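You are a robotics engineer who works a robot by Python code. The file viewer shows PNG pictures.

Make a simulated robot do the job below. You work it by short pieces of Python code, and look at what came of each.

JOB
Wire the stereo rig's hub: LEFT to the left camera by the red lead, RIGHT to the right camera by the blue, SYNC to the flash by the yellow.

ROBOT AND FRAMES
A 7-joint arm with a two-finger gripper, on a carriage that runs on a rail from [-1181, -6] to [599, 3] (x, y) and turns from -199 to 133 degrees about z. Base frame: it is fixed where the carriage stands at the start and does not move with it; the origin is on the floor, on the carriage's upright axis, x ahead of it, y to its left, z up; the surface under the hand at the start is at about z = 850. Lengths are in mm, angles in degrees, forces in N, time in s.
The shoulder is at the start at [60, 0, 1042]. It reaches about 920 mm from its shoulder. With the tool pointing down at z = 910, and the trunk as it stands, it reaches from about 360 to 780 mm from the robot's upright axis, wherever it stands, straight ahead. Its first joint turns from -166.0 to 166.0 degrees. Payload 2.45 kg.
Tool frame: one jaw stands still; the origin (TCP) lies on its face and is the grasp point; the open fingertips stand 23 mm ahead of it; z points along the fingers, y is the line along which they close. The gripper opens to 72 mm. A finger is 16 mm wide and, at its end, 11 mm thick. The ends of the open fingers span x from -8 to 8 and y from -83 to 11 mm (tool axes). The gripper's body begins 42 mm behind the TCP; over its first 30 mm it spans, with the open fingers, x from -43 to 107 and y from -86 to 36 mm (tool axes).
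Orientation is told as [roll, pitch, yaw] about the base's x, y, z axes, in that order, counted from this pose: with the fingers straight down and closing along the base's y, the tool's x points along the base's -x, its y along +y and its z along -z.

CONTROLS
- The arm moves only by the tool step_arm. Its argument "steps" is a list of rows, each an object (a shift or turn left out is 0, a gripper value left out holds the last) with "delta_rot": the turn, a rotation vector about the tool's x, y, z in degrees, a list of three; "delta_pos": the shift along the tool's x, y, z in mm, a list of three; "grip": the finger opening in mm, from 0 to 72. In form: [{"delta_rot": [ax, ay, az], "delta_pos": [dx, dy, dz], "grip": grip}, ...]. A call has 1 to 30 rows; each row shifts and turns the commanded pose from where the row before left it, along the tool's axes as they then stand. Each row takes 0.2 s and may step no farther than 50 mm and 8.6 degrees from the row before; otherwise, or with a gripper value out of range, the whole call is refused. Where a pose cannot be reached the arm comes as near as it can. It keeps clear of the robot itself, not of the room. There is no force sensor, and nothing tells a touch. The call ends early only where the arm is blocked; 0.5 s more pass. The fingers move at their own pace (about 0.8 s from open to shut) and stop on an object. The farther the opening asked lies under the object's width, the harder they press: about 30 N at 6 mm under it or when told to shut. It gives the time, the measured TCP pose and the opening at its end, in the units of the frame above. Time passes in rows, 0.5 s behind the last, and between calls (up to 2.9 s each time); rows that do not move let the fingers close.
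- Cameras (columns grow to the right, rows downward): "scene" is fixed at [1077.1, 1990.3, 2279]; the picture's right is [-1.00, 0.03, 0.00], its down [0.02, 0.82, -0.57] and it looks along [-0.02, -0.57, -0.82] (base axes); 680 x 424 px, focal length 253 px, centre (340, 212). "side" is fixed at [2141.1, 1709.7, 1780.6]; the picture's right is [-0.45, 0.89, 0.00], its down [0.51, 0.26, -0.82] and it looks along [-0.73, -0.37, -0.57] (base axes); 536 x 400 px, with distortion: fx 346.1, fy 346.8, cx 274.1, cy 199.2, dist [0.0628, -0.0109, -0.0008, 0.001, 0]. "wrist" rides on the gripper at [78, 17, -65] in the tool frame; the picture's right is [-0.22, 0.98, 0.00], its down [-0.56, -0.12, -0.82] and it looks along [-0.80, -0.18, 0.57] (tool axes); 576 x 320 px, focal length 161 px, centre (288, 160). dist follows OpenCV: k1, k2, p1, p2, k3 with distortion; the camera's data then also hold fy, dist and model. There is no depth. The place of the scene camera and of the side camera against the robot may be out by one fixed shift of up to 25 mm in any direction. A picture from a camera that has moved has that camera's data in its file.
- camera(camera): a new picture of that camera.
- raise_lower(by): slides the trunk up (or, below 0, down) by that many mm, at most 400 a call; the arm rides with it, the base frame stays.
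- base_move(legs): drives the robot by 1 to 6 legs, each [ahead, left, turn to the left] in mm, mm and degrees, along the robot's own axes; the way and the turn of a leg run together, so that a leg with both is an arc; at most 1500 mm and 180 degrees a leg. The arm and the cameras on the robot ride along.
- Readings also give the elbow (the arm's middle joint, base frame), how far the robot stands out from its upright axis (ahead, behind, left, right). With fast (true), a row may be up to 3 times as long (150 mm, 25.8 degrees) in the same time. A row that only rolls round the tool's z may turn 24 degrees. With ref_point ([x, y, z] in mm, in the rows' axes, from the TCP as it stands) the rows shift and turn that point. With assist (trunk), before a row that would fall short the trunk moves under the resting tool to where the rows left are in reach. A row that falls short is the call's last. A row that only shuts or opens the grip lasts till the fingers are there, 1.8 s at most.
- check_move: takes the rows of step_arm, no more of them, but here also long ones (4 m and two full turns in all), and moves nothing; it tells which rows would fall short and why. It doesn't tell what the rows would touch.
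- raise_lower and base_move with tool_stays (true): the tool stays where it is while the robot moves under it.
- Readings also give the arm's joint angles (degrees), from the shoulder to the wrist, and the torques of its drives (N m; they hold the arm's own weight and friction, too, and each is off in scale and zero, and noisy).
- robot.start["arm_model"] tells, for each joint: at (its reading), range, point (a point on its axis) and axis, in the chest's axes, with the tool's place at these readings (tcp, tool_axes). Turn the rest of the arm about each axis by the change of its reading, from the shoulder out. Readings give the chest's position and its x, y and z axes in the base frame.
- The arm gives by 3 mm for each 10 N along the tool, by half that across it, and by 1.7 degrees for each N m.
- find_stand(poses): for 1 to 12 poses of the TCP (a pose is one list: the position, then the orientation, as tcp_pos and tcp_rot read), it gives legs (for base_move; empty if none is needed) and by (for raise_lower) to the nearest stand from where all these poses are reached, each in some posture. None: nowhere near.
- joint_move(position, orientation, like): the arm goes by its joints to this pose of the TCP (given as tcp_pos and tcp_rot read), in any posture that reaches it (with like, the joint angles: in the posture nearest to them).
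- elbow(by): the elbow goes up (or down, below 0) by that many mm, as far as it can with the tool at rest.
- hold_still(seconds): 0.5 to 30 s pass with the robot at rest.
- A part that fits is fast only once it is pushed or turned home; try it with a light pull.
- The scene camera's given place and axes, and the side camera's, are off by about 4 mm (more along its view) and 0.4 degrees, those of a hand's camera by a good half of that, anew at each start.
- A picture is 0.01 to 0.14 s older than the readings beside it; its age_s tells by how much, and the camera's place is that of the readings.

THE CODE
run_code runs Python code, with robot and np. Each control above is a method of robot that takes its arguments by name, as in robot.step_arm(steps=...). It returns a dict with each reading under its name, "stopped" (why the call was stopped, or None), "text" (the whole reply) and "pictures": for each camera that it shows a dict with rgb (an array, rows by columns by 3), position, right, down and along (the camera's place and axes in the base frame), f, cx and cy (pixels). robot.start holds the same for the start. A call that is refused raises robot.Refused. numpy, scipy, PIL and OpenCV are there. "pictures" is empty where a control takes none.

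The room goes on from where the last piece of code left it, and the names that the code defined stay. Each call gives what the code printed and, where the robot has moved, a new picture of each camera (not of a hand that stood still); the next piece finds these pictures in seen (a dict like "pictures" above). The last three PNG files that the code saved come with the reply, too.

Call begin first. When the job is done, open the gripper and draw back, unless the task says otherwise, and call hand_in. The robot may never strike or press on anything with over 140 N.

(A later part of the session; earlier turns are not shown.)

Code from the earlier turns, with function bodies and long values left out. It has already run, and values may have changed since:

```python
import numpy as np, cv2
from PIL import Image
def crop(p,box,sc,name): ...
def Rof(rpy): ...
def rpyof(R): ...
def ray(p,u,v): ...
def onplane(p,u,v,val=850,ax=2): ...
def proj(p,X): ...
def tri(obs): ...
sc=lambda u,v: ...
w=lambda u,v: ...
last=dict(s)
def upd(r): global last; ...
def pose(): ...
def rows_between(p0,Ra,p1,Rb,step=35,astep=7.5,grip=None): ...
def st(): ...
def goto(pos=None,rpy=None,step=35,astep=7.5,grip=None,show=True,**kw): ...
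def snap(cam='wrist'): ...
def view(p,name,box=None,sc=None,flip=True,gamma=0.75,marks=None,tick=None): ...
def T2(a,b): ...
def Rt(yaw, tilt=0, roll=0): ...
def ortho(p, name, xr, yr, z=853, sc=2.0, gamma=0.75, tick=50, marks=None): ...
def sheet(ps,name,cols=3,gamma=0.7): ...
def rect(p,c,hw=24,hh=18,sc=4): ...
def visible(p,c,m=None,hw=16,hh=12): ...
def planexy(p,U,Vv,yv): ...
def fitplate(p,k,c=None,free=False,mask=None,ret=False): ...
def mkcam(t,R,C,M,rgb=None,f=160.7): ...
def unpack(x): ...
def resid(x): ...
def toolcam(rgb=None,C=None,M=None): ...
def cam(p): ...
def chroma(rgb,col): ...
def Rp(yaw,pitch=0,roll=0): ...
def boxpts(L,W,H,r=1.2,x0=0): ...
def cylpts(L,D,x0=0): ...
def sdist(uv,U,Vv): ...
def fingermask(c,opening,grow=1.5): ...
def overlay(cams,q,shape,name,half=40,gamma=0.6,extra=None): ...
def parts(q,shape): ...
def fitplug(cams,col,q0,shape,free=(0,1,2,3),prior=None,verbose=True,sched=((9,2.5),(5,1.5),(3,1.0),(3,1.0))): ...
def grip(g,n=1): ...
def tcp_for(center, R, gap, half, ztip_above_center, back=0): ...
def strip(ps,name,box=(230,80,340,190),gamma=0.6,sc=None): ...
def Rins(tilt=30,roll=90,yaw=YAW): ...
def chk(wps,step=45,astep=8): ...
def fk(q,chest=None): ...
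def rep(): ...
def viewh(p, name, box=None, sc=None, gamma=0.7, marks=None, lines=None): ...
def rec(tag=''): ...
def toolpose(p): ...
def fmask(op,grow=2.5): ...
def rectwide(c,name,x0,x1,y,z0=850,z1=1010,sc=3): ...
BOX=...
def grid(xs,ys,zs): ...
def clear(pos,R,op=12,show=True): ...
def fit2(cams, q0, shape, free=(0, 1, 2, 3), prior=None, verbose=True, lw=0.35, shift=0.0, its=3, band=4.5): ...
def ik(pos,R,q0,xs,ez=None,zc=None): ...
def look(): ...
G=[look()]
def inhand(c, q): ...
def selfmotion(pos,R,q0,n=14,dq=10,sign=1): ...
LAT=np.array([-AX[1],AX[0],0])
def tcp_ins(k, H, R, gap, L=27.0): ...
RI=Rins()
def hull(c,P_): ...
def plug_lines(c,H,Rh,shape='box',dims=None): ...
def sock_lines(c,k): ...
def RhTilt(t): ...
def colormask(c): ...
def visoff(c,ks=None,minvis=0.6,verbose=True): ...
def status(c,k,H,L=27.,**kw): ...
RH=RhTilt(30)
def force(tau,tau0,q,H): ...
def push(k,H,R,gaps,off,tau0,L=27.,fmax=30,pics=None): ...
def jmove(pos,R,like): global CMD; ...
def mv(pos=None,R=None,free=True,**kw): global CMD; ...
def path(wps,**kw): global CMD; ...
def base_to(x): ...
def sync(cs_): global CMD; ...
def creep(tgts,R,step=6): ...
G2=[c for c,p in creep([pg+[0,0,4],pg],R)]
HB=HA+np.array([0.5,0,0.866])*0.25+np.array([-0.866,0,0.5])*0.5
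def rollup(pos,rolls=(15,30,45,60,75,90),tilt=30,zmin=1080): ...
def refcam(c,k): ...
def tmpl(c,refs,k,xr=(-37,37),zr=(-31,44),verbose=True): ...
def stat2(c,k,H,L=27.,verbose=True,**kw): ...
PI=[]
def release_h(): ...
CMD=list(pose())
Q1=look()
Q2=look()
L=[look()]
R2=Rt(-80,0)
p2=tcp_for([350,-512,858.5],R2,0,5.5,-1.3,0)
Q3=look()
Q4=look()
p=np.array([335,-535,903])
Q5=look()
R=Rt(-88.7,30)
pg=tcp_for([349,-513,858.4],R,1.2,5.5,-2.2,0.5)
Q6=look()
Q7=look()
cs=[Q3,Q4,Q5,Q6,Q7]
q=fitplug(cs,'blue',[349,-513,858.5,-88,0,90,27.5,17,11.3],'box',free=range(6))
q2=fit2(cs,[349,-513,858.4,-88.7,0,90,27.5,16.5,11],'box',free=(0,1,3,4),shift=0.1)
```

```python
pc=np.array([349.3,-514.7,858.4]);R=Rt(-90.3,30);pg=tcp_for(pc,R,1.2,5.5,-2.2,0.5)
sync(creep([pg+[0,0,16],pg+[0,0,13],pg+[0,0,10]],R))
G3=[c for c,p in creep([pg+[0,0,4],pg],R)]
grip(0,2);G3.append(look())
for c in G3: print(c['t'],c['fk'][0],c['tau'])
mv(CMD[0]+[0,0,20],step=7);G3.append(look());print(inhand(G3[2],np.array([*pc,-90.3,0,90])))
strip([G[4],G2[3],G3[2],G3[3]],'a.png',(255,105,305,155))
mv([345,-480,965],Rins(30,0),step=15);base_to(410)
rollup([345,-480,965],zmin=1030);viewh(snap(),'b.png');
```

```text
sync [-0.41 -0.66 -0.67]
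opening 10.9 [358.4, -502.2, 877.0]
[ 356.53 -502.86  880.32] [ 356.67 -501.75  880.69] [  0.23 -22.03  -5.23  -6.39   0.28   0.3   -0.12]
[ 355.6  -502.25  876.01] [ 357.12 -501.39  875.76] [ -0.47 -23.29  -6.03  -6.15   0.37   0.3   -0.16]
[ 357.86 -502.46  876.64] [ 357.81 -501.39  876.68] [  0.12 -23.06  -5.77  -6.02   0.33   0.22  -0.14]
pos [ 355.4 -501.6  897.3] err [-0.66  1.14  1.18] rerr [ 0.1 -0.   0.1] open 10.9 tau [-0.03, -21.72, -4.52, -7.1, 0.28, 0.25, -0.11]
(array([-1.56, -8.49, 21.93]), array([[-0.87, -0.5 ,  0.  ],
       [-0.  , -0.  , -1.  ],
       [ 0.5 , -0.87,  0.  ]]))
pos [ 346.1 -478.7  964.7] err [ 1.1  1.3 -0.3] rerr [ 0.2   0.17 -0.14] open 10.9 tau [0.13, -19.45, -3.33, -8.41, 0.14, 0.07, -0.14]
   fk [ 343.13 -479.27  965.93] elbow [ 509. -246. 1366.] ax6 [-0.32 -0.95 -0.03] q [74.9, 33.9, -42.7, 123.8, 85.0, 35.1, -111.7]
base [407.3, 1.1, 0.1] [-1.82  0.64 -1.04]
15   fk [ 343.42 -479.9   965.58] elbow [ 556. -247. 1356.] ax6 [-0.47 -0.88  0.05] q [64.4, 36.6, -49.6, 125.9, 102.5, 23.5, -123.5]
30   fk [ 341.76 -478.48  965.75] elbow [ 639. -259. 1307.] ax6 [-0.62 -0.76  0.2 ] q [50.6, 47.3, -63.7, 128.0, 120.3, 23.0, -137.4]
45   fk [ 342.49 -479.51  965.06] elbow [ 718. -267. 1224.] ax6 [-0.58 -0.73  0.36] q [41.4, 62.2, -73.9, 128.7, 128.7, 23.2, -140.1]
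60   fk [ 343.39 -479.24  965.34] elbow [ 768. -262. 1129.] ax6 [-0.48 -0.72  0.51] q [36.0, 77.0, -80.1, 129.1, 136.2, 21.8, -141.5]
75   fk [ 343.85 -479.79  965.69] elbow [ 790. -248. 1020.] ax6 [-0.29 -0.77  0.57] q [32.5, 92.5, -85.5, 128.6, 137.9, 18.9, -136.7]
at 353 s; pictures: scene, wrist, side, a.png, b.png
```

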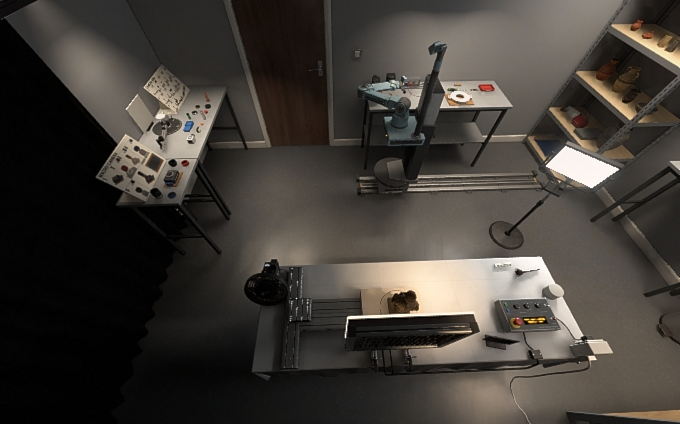

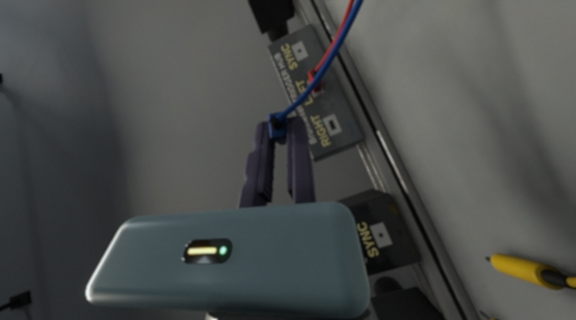

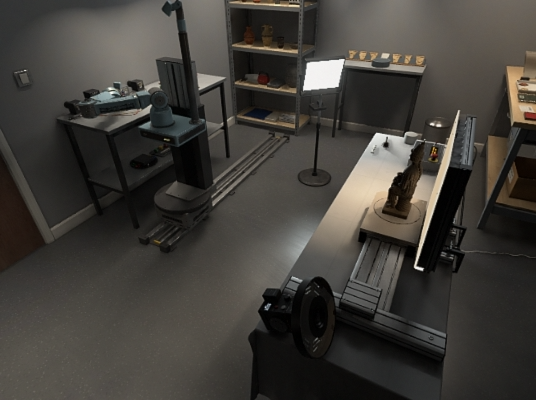

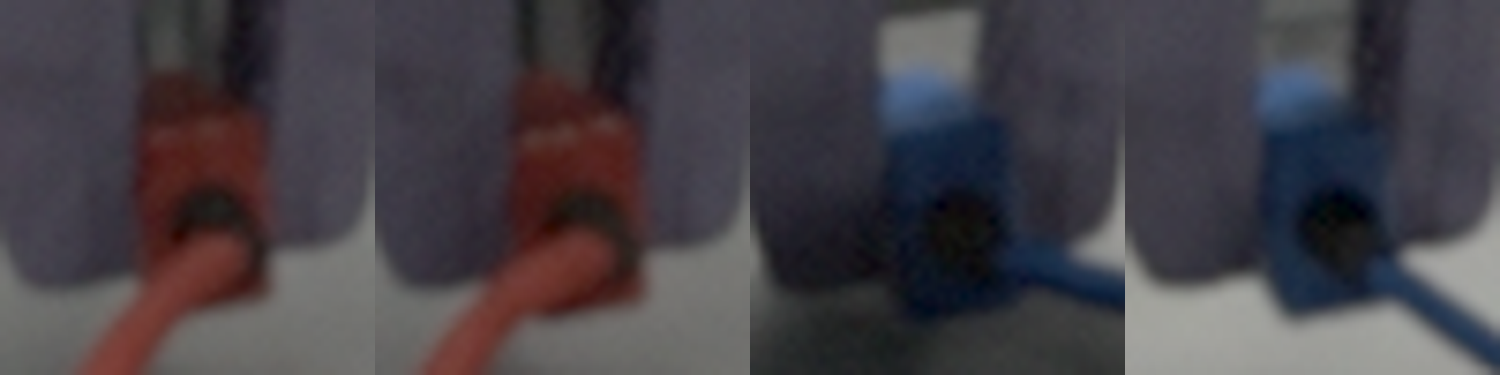

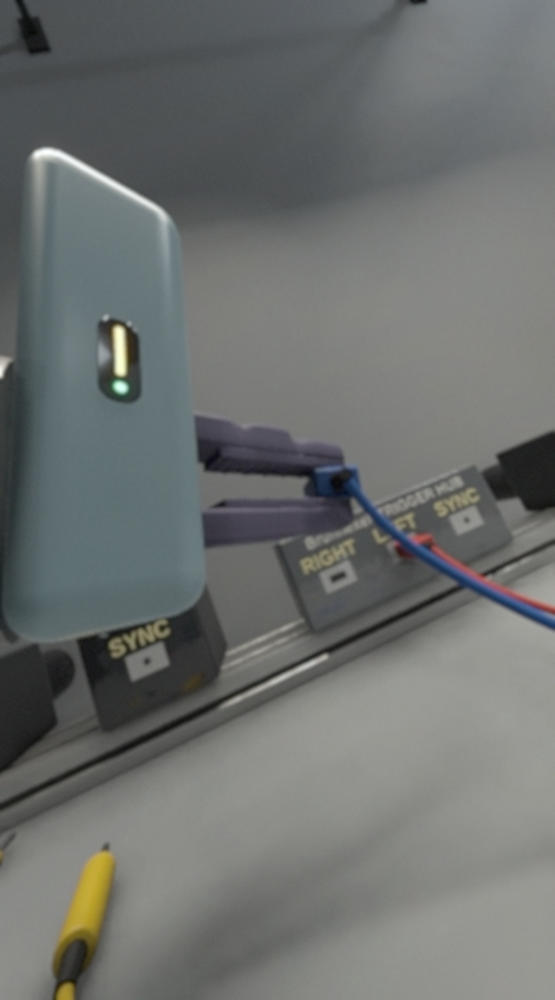

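```python
HC=np.array([-1.3,-5.8,21.0])
for x in(360,315,270,230):
    base_to(x)
    if last['joint angles'][5]<-14 or last['elbow'][2]<985: break
```

```text
fk [ 344.62 -479.45  965.04] elbow [ 768. -214. 1051.] ax6 [-0.24 -0.82  0.52] q [26.6, 87.6, -82.0, 127.5, 136.4, 8.3, -130.9]
base [359.5, 0.9, 0.1] [-0.88  0.66  0.12]
   fk [ 344.3  -479.09  965.2 ] elbow [ 737. -184. 1089.] ax6 [-0.21 -0.86  0.47] q [22.1, 81.8, -77.5, 125.5, 136.5, -3.4, -126.2]
base [318.8, 4.3, -0.1] [ 0.92 -0.24 -0.18]
   fk [ 345.06 -479.32  965.63] elbow [ 694. -159. 1130.] ax6 [-0.19 -0.88  0.44] q [18.6, 75.6, -71.9, 122.3, 139.4, -16.7, -123.2]
base [268.7, 1.2, 0.3] [ 0.02  0.86 -0.38]
at 358 s; pictures: scene, wrist, side
```

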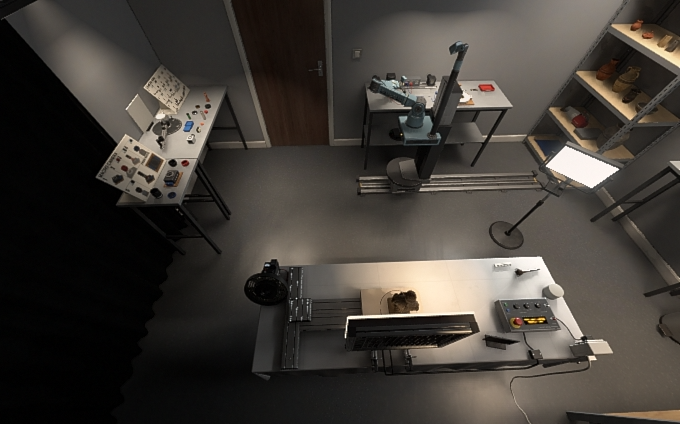

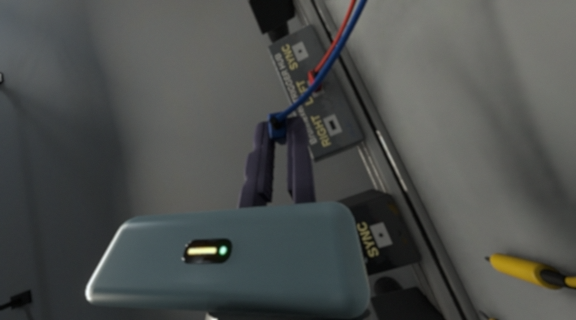

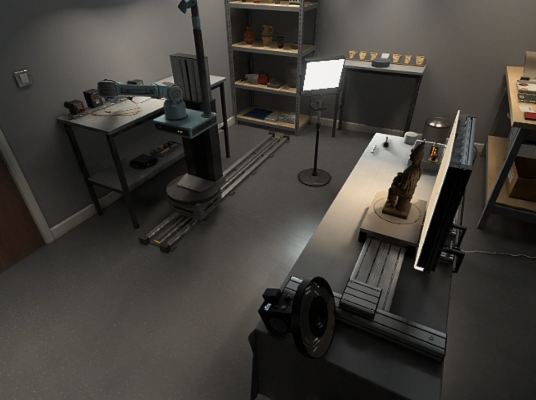

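```python
r=upd(robot.elbow(by=80));rep()
mv([340,-500,965],RI,astep=4,step=10);rep()
K=creep([tcp_ins('RIGHT',HC,RI,45)+[0,0,42],tcp_ins('RIGHT',HC,RI,30)+[0,0,35],tcp_ins('RIGHT',HC,RI,22)+[0,0,30]],RI,step=12);rep()
for c,p in K: status(c,'RIGHT',HC,ks=['RIGHT','SYNC']);print(c['t']-p)
I1=K[-1][0];viewh(I1,'a.png',(255,100,335,165),lines=plug_lines(I1,HC,RH)+sock_lines(I1,'RIGHT'));viewh(I1,'b.png')
Image.fromarray(np.hstack([viewh(c,None,(260,105,300,150),12,lines=plug_lines(c,H,RH)) for c,H in((I1,HC),(PI[0],HB))])).save('c.png')
```

```text
fk [ 345.87 -479.56  965.32] elbow [ 654. -183. 1206.] ax6 [-0.02 -1.    0.07] q [24.7, 63.2, -58.7, 122.3, 115.8, -33.4, -95.1]
pos [ 340.6 -499.7  964. ] err [ 0.6  0.3 -1. ] rerr [ 0.07  0.27 -0.14] open 10.9 tau [-0.16, -24.21, -9.7, -1.93, -0.12, -0.6, -0.05]
   fk [ 342.08 -499.6   965.52] elbow [ 669. -198. 1148.] ax6 [ 0.  -1.   0.1] q [25.7, 72.0, -59.6, 117.5, 118.9, -42.8, -96.7]
   fk [ 330.54 -550.53  936.69] elbow [ 647. -243. 1121.] ax6 [-0.   -0.99  0.13] q [33.1, 75.6, -56.8, 107.4, 121.5, -44.7, -99.2]
   plate RIGHT vis 1.0 off [0.08 0.63] e 0.069
   plate SYNC vis 1.0 off [0.69 0.51] e 0.053
lat,up,gap: read [-0.71 41.75 45.65] vis [-1.1  41.18 45.65] fk [ 1.03 42.98 46.09] cmd [-0.01 30.04 22.03] tau [ -0.01 -24.24 -10.32  -2.44  -0.06  -0.58  -0.06]
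[-0.7   0.62 -0.29]
   plate RIGHT vis 1.0 off [-0.97  0.31] e 0.071
   plate SYNC vis 1.0 off [-0.63  0.32] e 0.045
lat,up,gap: read [-1.16 35.31 30.73] vis [-0.36 34.99 30.73] fk [ 1.36 36.46 31.23] cmd [-0.02 30.04 22.05] tau [ -0.43 -24.39  -9.74  -2.21  -0.12  -0.51  -0.05]
[-1.14  0.67  0.27]
   plate RIGHT vis 1.0 off [-0.52  0.08] e 0.07
   plate SYNC vis 1.0 off [-0.84  0.08] e 0.043
lat,up,gap: read [-0.93 29.43 23.58] vis [-0.25 29.35 23.57] fk [ 1.3  31.18 22.89] cmd [-0.02 30.05 22.05] tau [ -0.36 -25.47  -9.91  -2.33  -0.18  -0.59  -0.05]
[-0.92  1.52 -0.61]
at 363 s; pictures: scene, wrist, side, a.png, b.png, c.png
```

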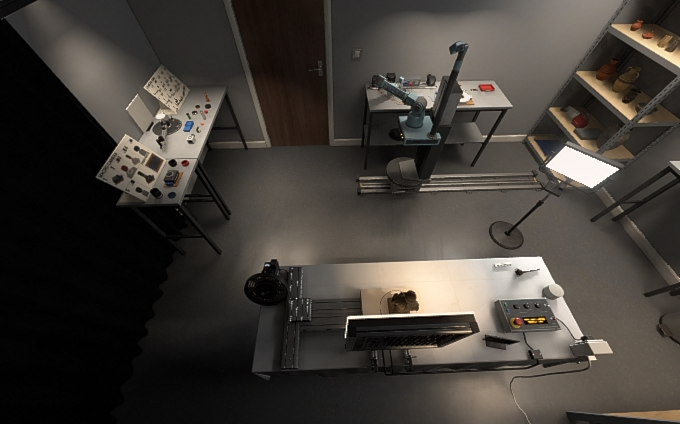

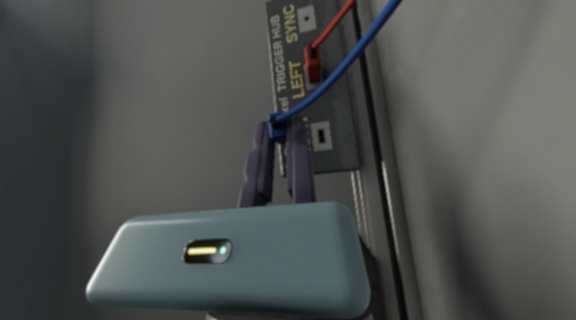

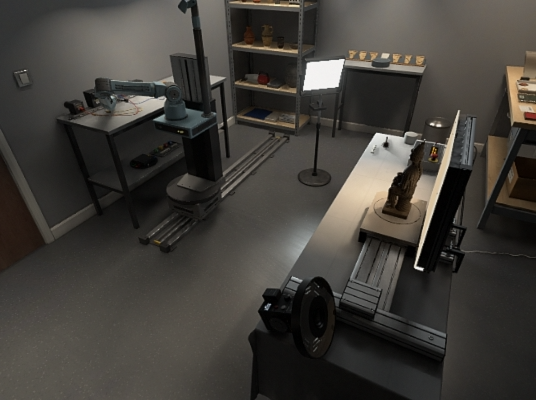

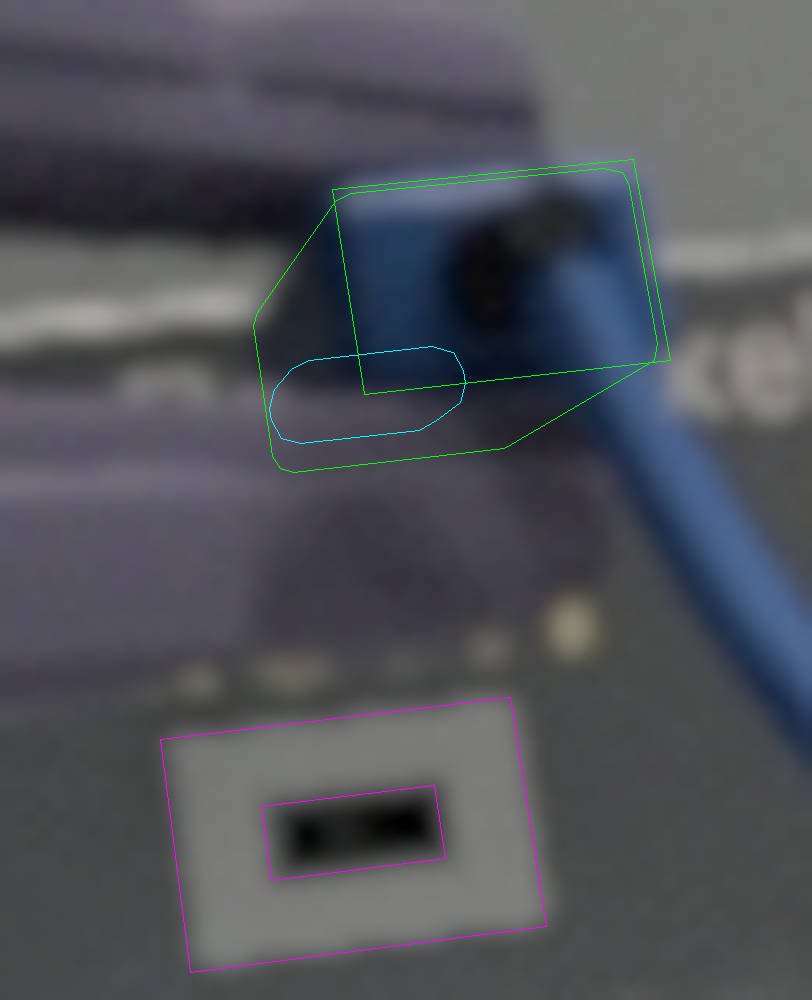

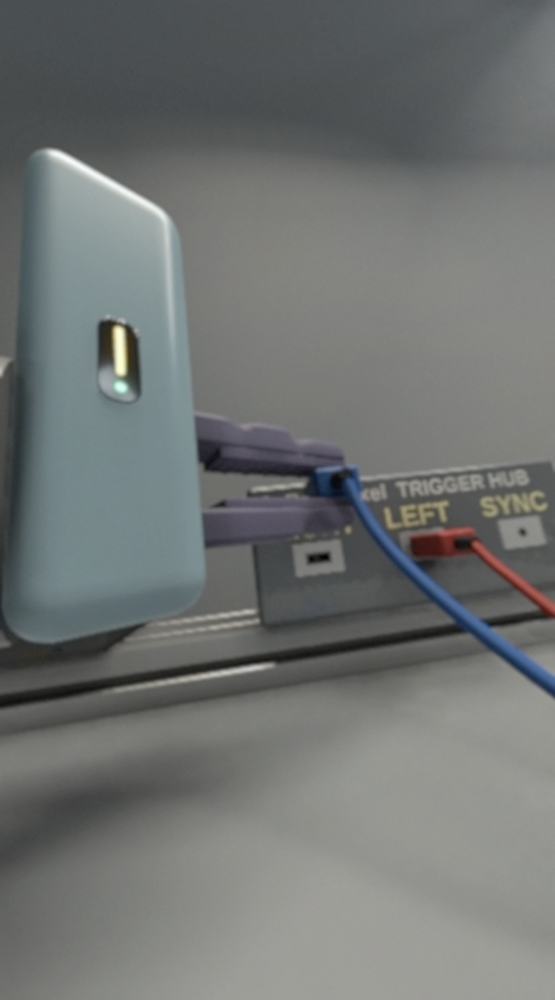

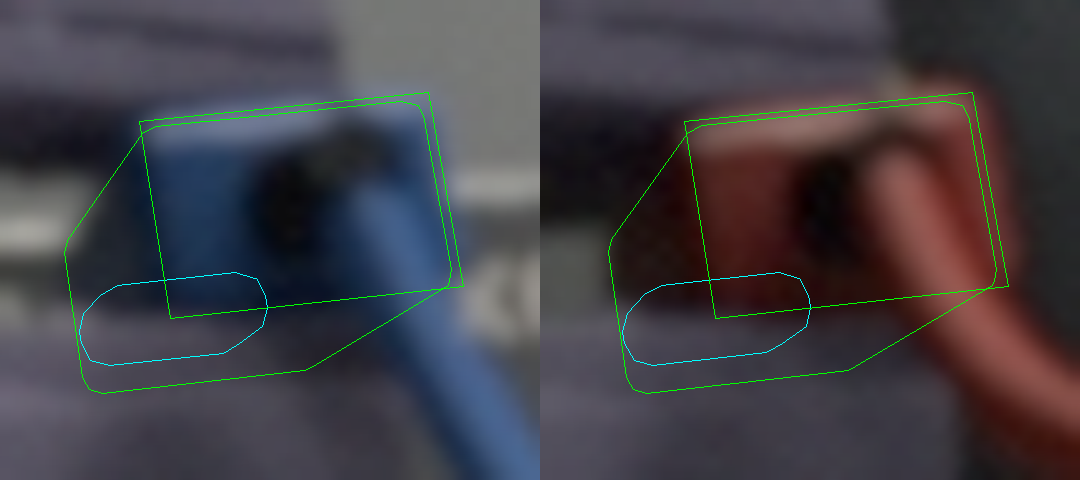

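```python
off=np.array([0.5,0.5]);t0=K[-1][0]['tau']
for g,dz in((21,18),(20,10),(19,5),(18,0),(14,0)):
    mv(tcp_ins('RIGHT',HC,RI,g)+LAT*off[0]+[0,0,off[1]+dz],RI,step=5,free=False,show=False);I2=look();status(I2,'RIGHT',HC,ks=['SYNC'],verbose=False)
    if I2['tau'][1]-t0[1]>2.5: print('touch?');break
rep();viewh(I2,'a.png',(240,80,340,180),lines=plug_lines(I2,HC,RH)+sock_lines(I2,'RIGHT'));view(snap('side'),'b.png',(75,60,175,130),flip=False);
```

```text
lat,up,gap: read [ 0.5  19.07 21.49] vis [ 1.06 18.25 21.48] fk [ 2.06 20.36 21.01] cmd [ 0.5  18.56 21.02] tau [  0.38 -25.73  -9.86  -2.76  -0.09  -0.6   -0.1 ]
lat,up,gap: read [-0.58 10.37 21.3 ] vis [-0.25  9.66 21.3 ] fk [ 1.9  10.95 21.15] cmd [ 0.48 10.57 20.06] tau [  0.27 -25.61  -9.78  -2.76  -0.06  -0.71  -0.05]
lat,up,gap: read [-0.63  4.1  20.72] vis [-0.14  4.39 20.72] fk [ 0.93  6.39 20.49] cmd [ 0.47  5.56 19.08] tau [ -0.43 -25.72 -10.05  -1.85  -0.13  -0.55  -0.06]
lat,up,gap: read [-0.44 -0.63 18.4 ] vis [-1.42 -0.73 18.4 ] fk [ 0.84  1.35 18.78] cmd [ 0.48  0.56 18.06] tau [ -0.04 -26.   -10.08  -2.69  -0.13  -0.64  -0.06]
lat,up,gap: read [-0.11  0.21 16.31] vis [ 0.03 -0.21 16.31] fk [ 0.54  1.69 15.76] cmd [ 0.48  0.54 14.04] tau [ -0.12 -25.93  -9.66  -2.35  -0.11  -0.65   0.  ]
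   fk [ 329.83 -557.67  907.21] elbow [ 643. -253. 1098.] ax6 [-0.   -0.99  0.12] q [34.7, 78.8, -54.9, 104.5, 123.3, -45.7, -98.0]
b.png box [75, 60, 175, 130] sc 14.0 size (1400, 980)
at 366 s; pictures: scene, wrist, side, a.png, b.png
```

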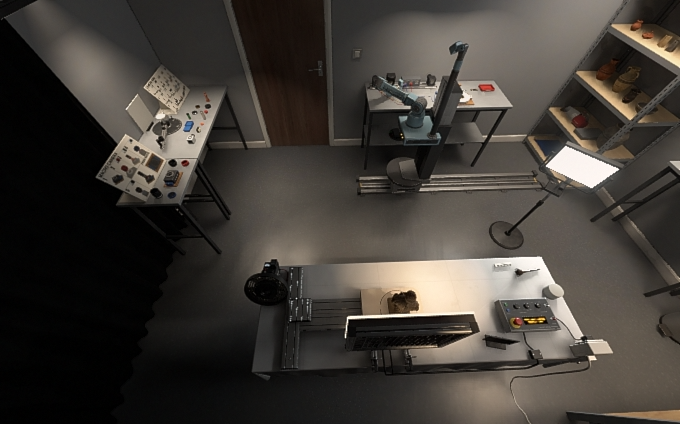

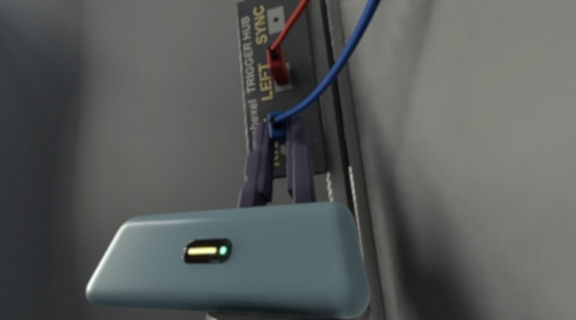

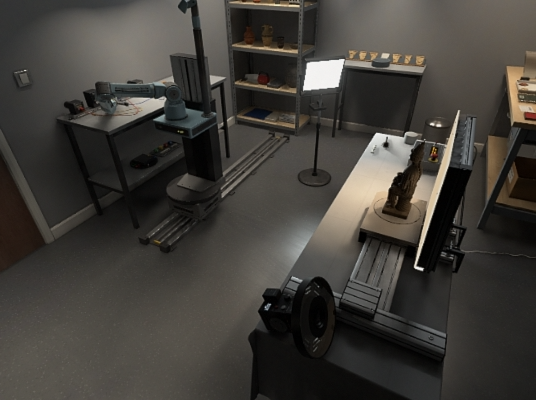

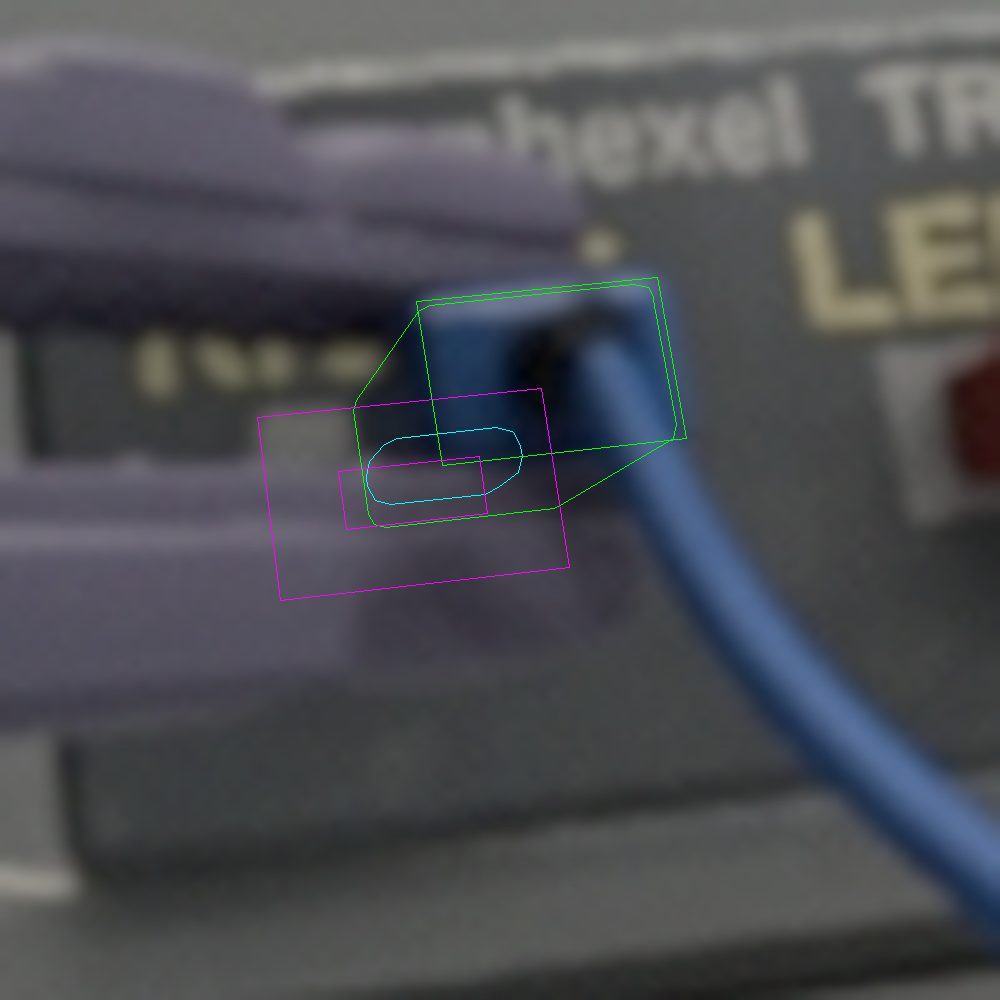

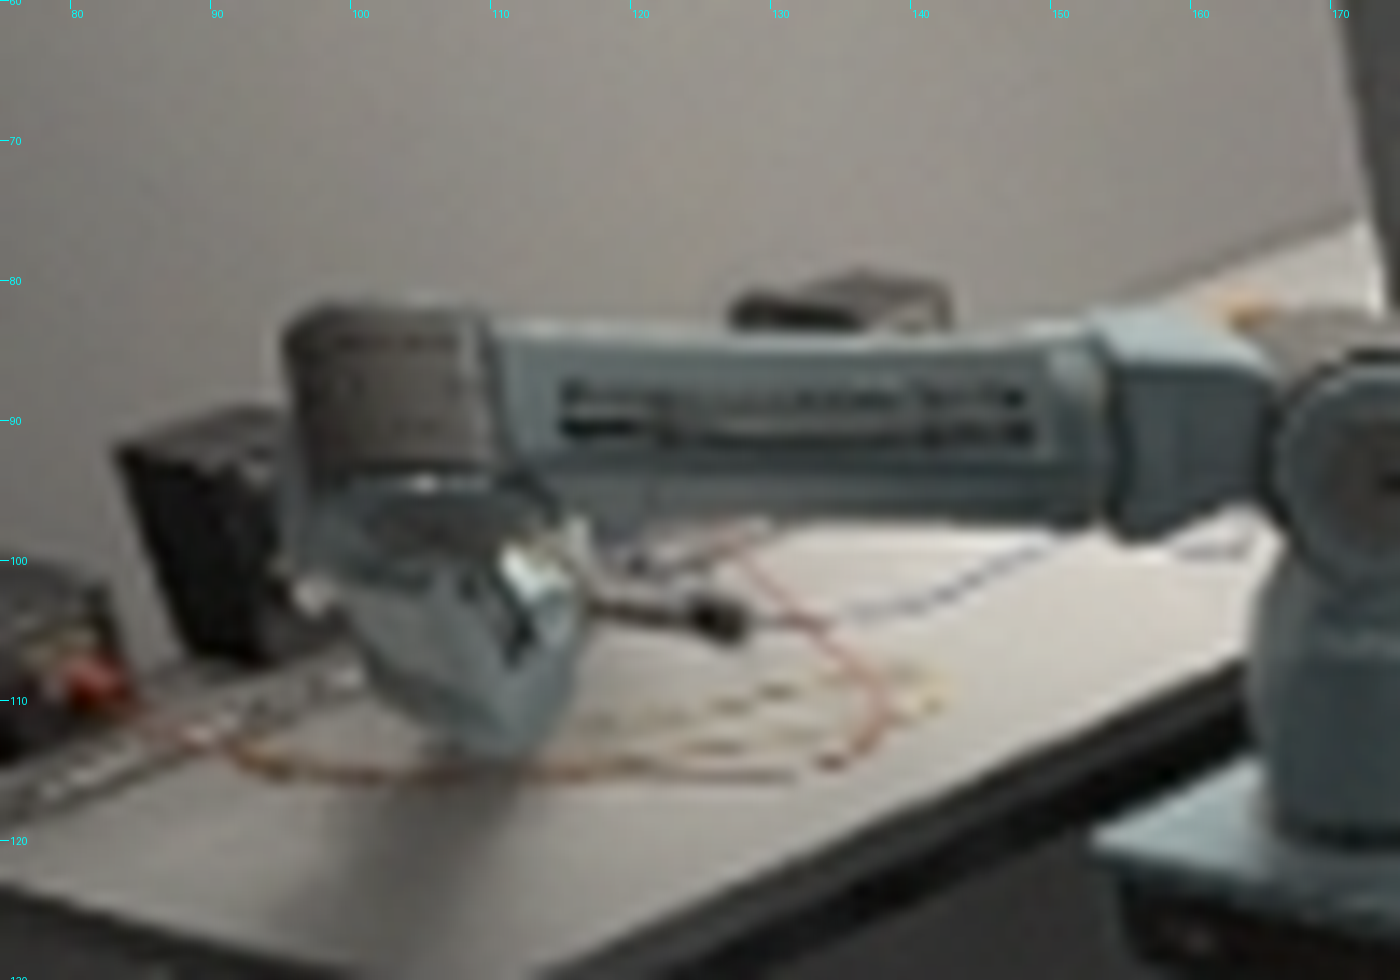

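```python
tau0=I2['tau'];PI2=[]
c=push('RIGHT',HC,RI,[11,9,7,5,3,1,-0.5,-2,-3.5,-5,-6.3],(0.7,0.7),tau0,pics=PI2,fmax=23)
Image.fromarray(np.hstack([viewh(p,None,(255,100,315,160),5) for p in PI2[::2]])).save('a.png')
```

```text
cmd gap 11 read [-0.68  0.3  11.33] vis None fk [ 1.32  1.02 11.76] F lat,up,push [-0.6 -0.   0.8] open 10.9
cmd gap 9 read [-1.67  0.69 10.14] vis None fk [ 0.68  1.96 10.15] F lat,up,push [-0.6  0.3  0.8] open 10.9
cmd gap 7 read [0.15 0.09 7.87] vis None fk [1.42 2.2  8.15] F lat,up,push [ 0.1 -0.8  3.3] open 10.9
cmd gap 5 read [-0.13  0.32  6.94] vis None fk [0.9  1.66 7.58] F lat,up,push [-0.3  0.   5.9] open 10.9
cmd gap 3 read [0.01 0.6  6.22] vis None fk [2.25 1.57 5.9 ] F lat,up,push [-0.9  0.5  7.7] open 10.9
cmd gap 1 read [-0.06  0.63  5.12] vis None fk [-0.99  0.31  5.35] F lat,up,push [-1.4  2.1 13. ] open 10.9
cmd gap -0.5 read [0.27 0.3  3.63] vis None fk [-0.98  0.34  3.66] F lat,up,push [-1.6  2.2 12.7] open 10.9
cmd gap -2 read [ 0.11 -0.87  1.82] vis None fk [-1.29  0.85  1.96] F lat,up,push [-0.6  2.6 11.2] open 10.9
cmd gap -3.5 read [0.29 0.43 0.9 ] vis None fk [0.04 0.49 0.36] F lat,up,push [-0.5  2.4 14.2] open 10.9
cmd gap -5 read [ 0.5  -0.14  0.69] vis None fk [-0.93  0.19  0.6 ] F lat,up,push [ 0.1  0.2 16.5] open 10.9
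cmd gap -6.3 read [ 0.53 -0.12  0.7 ] vis None fk [-0.49  0.28  0.37] F lat,up,push [-0.8  0.1 20.8] open 10.9
at 372 s; pictures: scene, wrist, side, a.png
```

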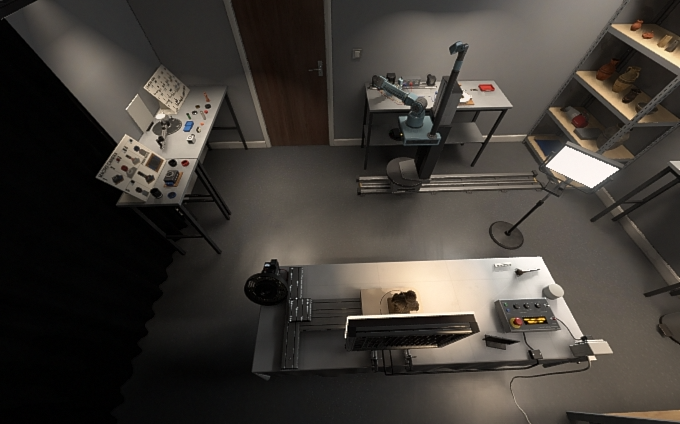

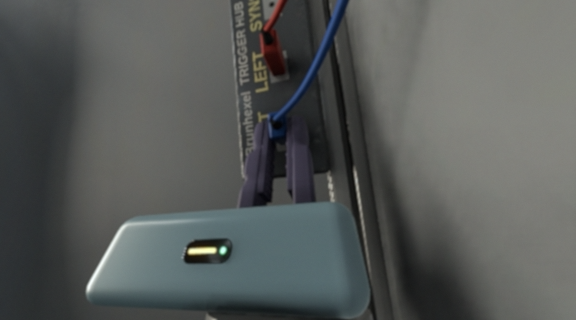

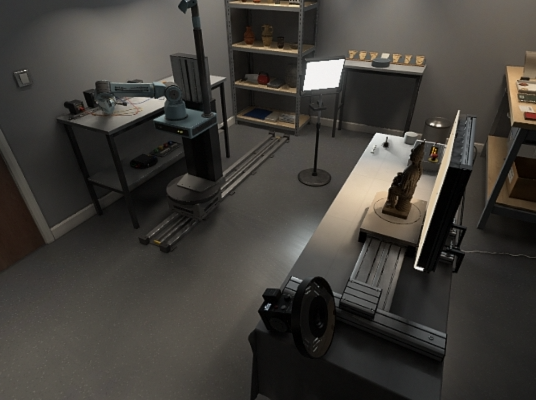

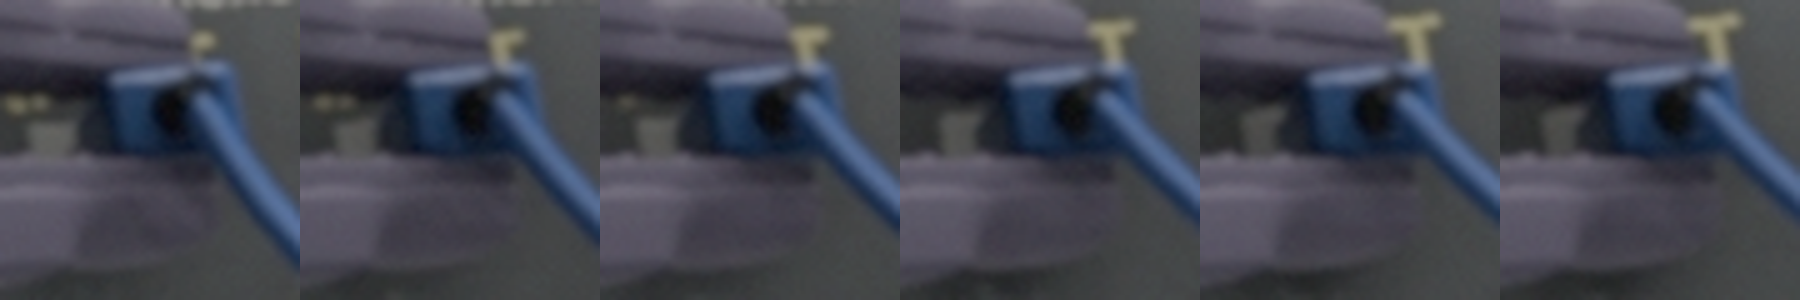

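```python
c=push('RIGHT',HC,RI,[-7.3,-3,0,1.5,2.5,0],(0.7,0.7),tau0,fmax=28)
JR=release_h()
mv([375,-530,990],step=20);mv([330,-420,1130]);rep()
jmove([300,-380,1150],Rt(-90,-35),[60,25,-42,104,-20,115,-55])
r=upd(robot.base_move(legs=[[-180,0,0]]));CMD=list(pose());rep()
mv([170,-400,1070],Rt(-90,-35),grip=72,wait=2);W6=look();ortho(W6,'b.png',(-150,520),(-640,-220));
```

```text
cmd gap -7.3 read [-0.26  0.17  1.13] vis None fk [-0.5   1.11  0.88] F lat,up,push [-0.6  0.2 23.7] open 10.9
cmd gap -3 read [-0.24  0.44  0.7 ] vis None fk [0.08 1.93 0.6 ] F lat,up,push [-2.2  0.1  9.9] open 10.9
cmd gap 0 read [0.01 0.54 1.24] vis None fk [-0.28  1.28  0.46] F lat,up,push [-0.5  0.2  0.7] open 10.9
cmd gap 1.5 read [-0.41  0.84  0.84] vis None fk [1.05 0.93 0.78] F lat,up,push [-2.4 -0.1 -5.8] open 10.9
cmd gap 2.5 read [-0.53  0.39  0.67] vis None fk [0.88 1.11 1.15] F lat,up,push [-2.3  0.5 -9.3] open 10.9
cmd gap 0 read [-0.18  0.03  1.26] vis None fk [0.52 0.77 1.01] F lat,up,push [-1.4  0.1  1.3] open 10.9
opening 21.6 [329.8, -572.5, 906.1]
pos [ 349.8 -559.9  904.3] err [-0.98  1.36 -0.45] rerr [0.12 0.19 0.06] open 21.6 tau [-0.66, -26.64, -9.6, -2.22, -0.13, -0.66, -0.05]
pos [ 363.1 -552.2  925.3] err [-0.62  1.48  0.55] rerr [0.17 0.1  0.06] open 21.6 tau [0.33, -26.15, -9.13, -3.06, -0.09, -0.68, -0.07]
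pos [ 373.4 -528.   991.1] err [-1.6  2.   1.1] rerr [0.14 0.08 0.05] open 21.6 tau [-0.3, -24.17, -9.17, -4.3, -0.13, -0.71, -0.03]
pos [ 330.3 -419.3 1130.5] err [0.3 0.7 0.5] rerr [0.11 0.06 0.04] open 21.6 tau [0.87, -16.52, -6.87, -7.3, -0.13, -0.63, -0.17]
   fk [ 331.33 -417.51 1130.87] elbow [ 620.  -89. 1312.] ax6 [-0.01 -0.98  0.22] q [10.5, 46.5, -74.4, 131.8, 110.1, -50.1, -104.8]
   fk [ 301.35 -379.84 1148.93] elbow [ 419. -193. 1385.] ax6 [ 0.33 -0.37 -0.87] q [57.2, 28.1, -52.0, 95.3, -34.5, 125.0, -67.3]
[ 1.5 -0.5  0.4]
   fk [ 119.06 -379.98 1148.81] elbow [ 237. -193. 1385.] ax6 [ 0.33 -0.37 -0.87] q [57.2, 28.1, -52.0, 95.3, -34.5, 125.0, -67.3]
pos [ 169.2 -399.5 1067.8] err [-0.8  0.5 -2.2] rerr [-0.1  -0.08  0.04] open 72.1 tau [-0.78, -21.86, -4.72, -9.58, -0.2, 0.39, 0.02]
at 391 s; pictures: scene, wrist, side, a.png, b.png
```

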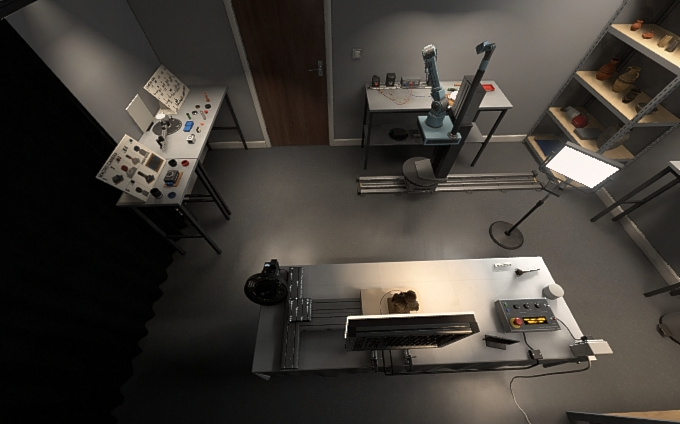

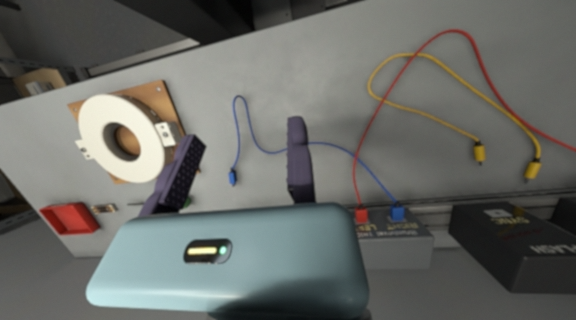

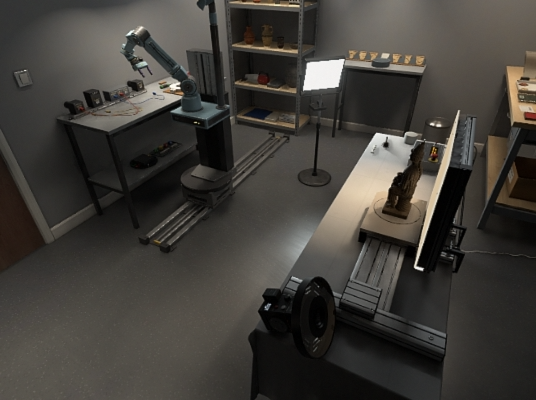

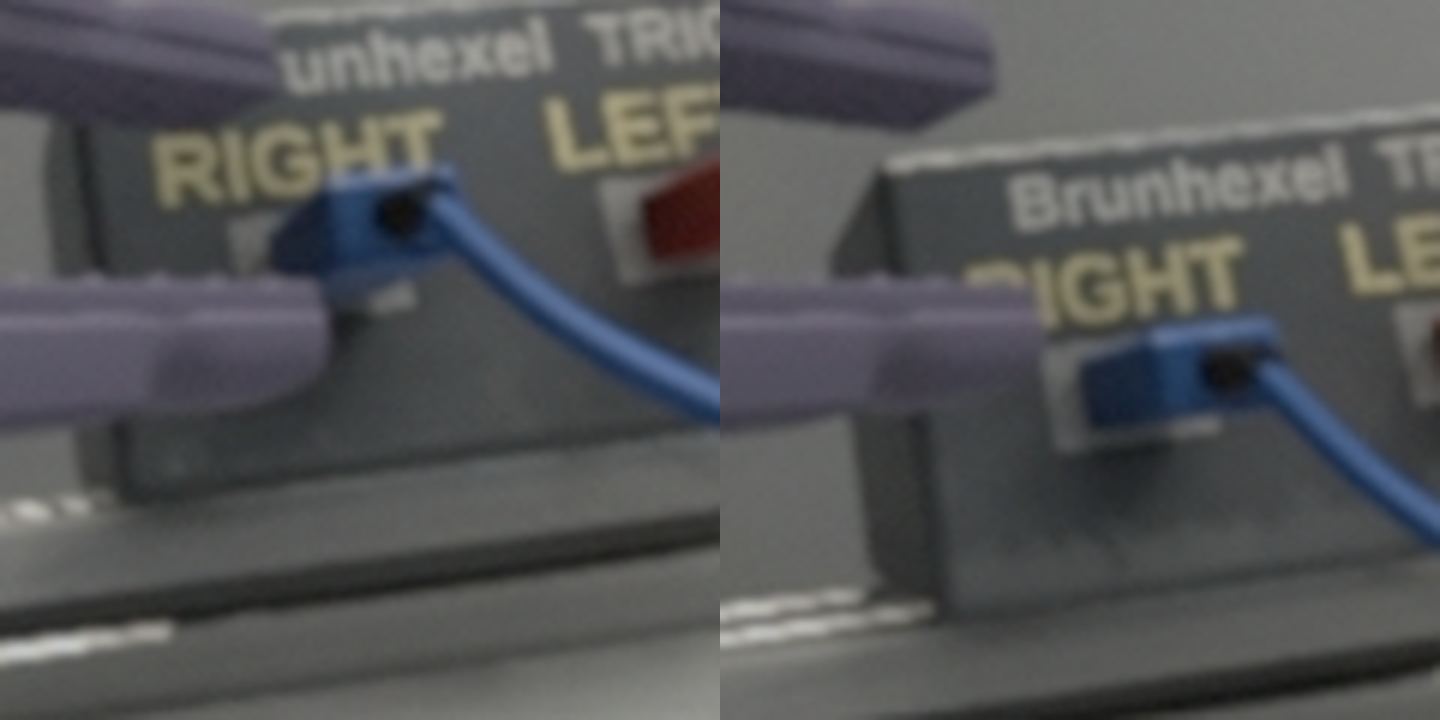

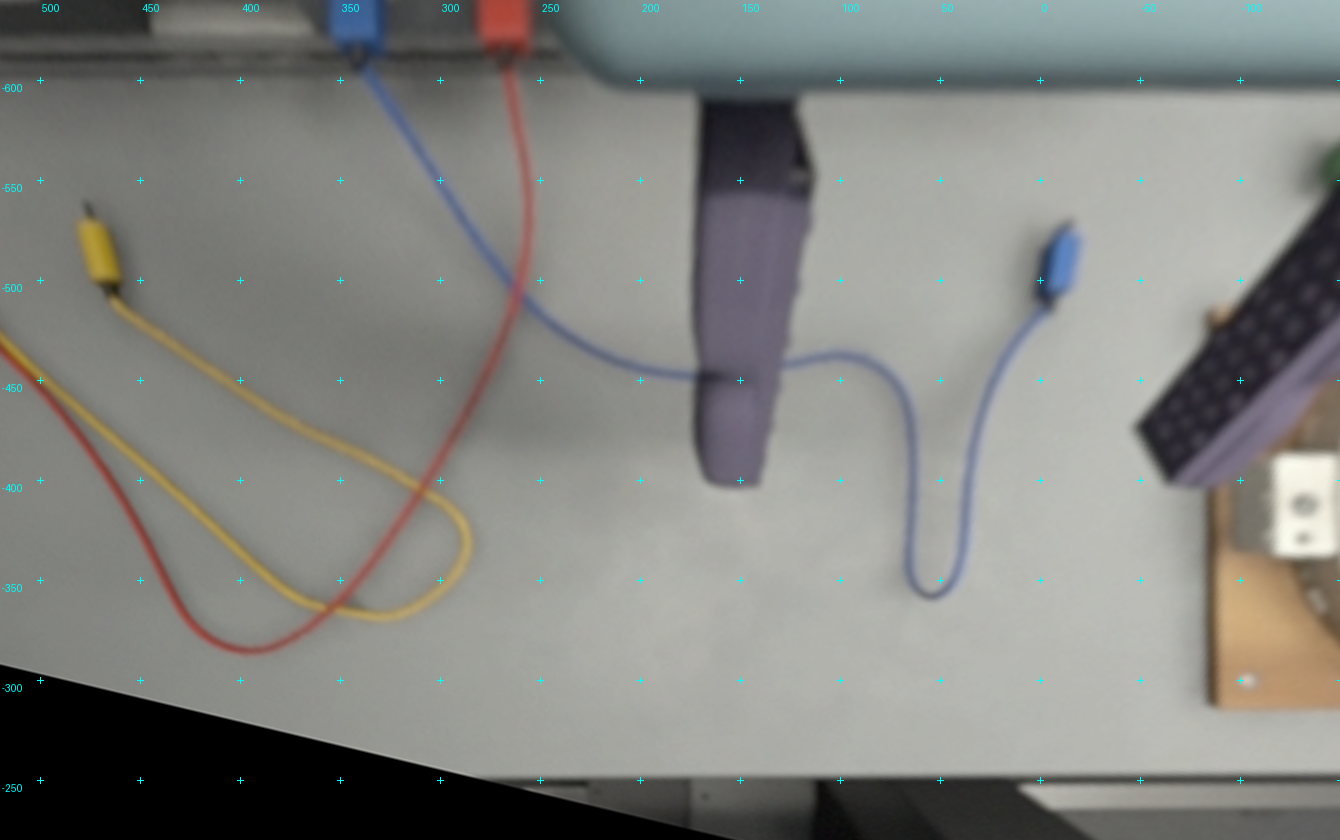

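```python
BOX['ring']=([-330,-487,850],[-84,-285,862]);BOX['ring2']=([-310,-490,850],[-110,-290,900]);BOX['driver']=([-300,-580,850],[-135,-535,882])
path([([20,-500,960],Rt(-110,0))],grip=40);mv([0,-510,915],Rt(-120,0));Q3=look()
R=Rt(-175,15);p=np.array([-22,-525,905]);clear(p,R,50);mv(p+[5,0,10],Rt(-150,5),grip=50);mv(p,R);Q5=look();rep()
mv([0,-505,930],Rt(-120,15),grip=24);Q4=look()
cs=[Q3,Q4,Q5]
q=fitplug(cs,'blue',[-8,-505,858.5,-105,0,90,27.5,17,11.3],'box',free=range(6));overlay(cs,q,'box','a.png');view(Q5,'b.png');
```

```text
pos [  19.7 -498.1  960. ] err [-0.3  1.9  0. ] rerr [ 0.19 -0.07  0.1 ] open 40.1 q [68.6, 48.3, -56.3, 101.2, 28.6, 67.9, -52.2]
pos [  -2.  -509.5  916.9] err [-2.   0.5  1.9] rerr [ 0.35 -0.2   0.2 ] open 40.1 tau [0.29, -25.61, -8.29, -6.77, 0.12, 0.08, -0.13]
clear []
pos [ -16.9 -524.4  914.5] err [ 0.1  0.6 -0.5] rerr [ 0.26  0.15 -0.13] open 50.0 tau [0.45, -25.18, -8.47, -7.58, -0.05, 0.13, -0.02]
pos [ -23.1 -523.1  905.2] err [-1.1  1.9  0.2] rerr [-0.   0.   0.1] open 50.0 tau [0.35, -26.34, -9.54, -4.98, -0.02, -0.07, -0.13]
   fk [ -21.51 -525.    905.42] elbow [ 295. -358. 1165.] ax6 [-0.01 -0.87 -0.5 ] q [62.3, 70.2, -74.7, 98.6, 47.0, 69.0, 2.9]
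pos [  -0.6 -505.2  929.8] err [-0.6 -0.2 -0.2] rerr [-0.04  0.13  0.17] open 23.9 tau [-0.13, -23.7, -8.05, -7.84, 0.08, 0.01, -0.07]
blue [  -4.75 -502.96  859.28 -100.11   -0.31   89.08   27.5    17.     11.3 ] rms 0.233
b.png box [0, 0, 576, 320] sc 2.431 size (1400, 777)
at 399 s; pictures: scene, wrist, side, a.png, b.png
```

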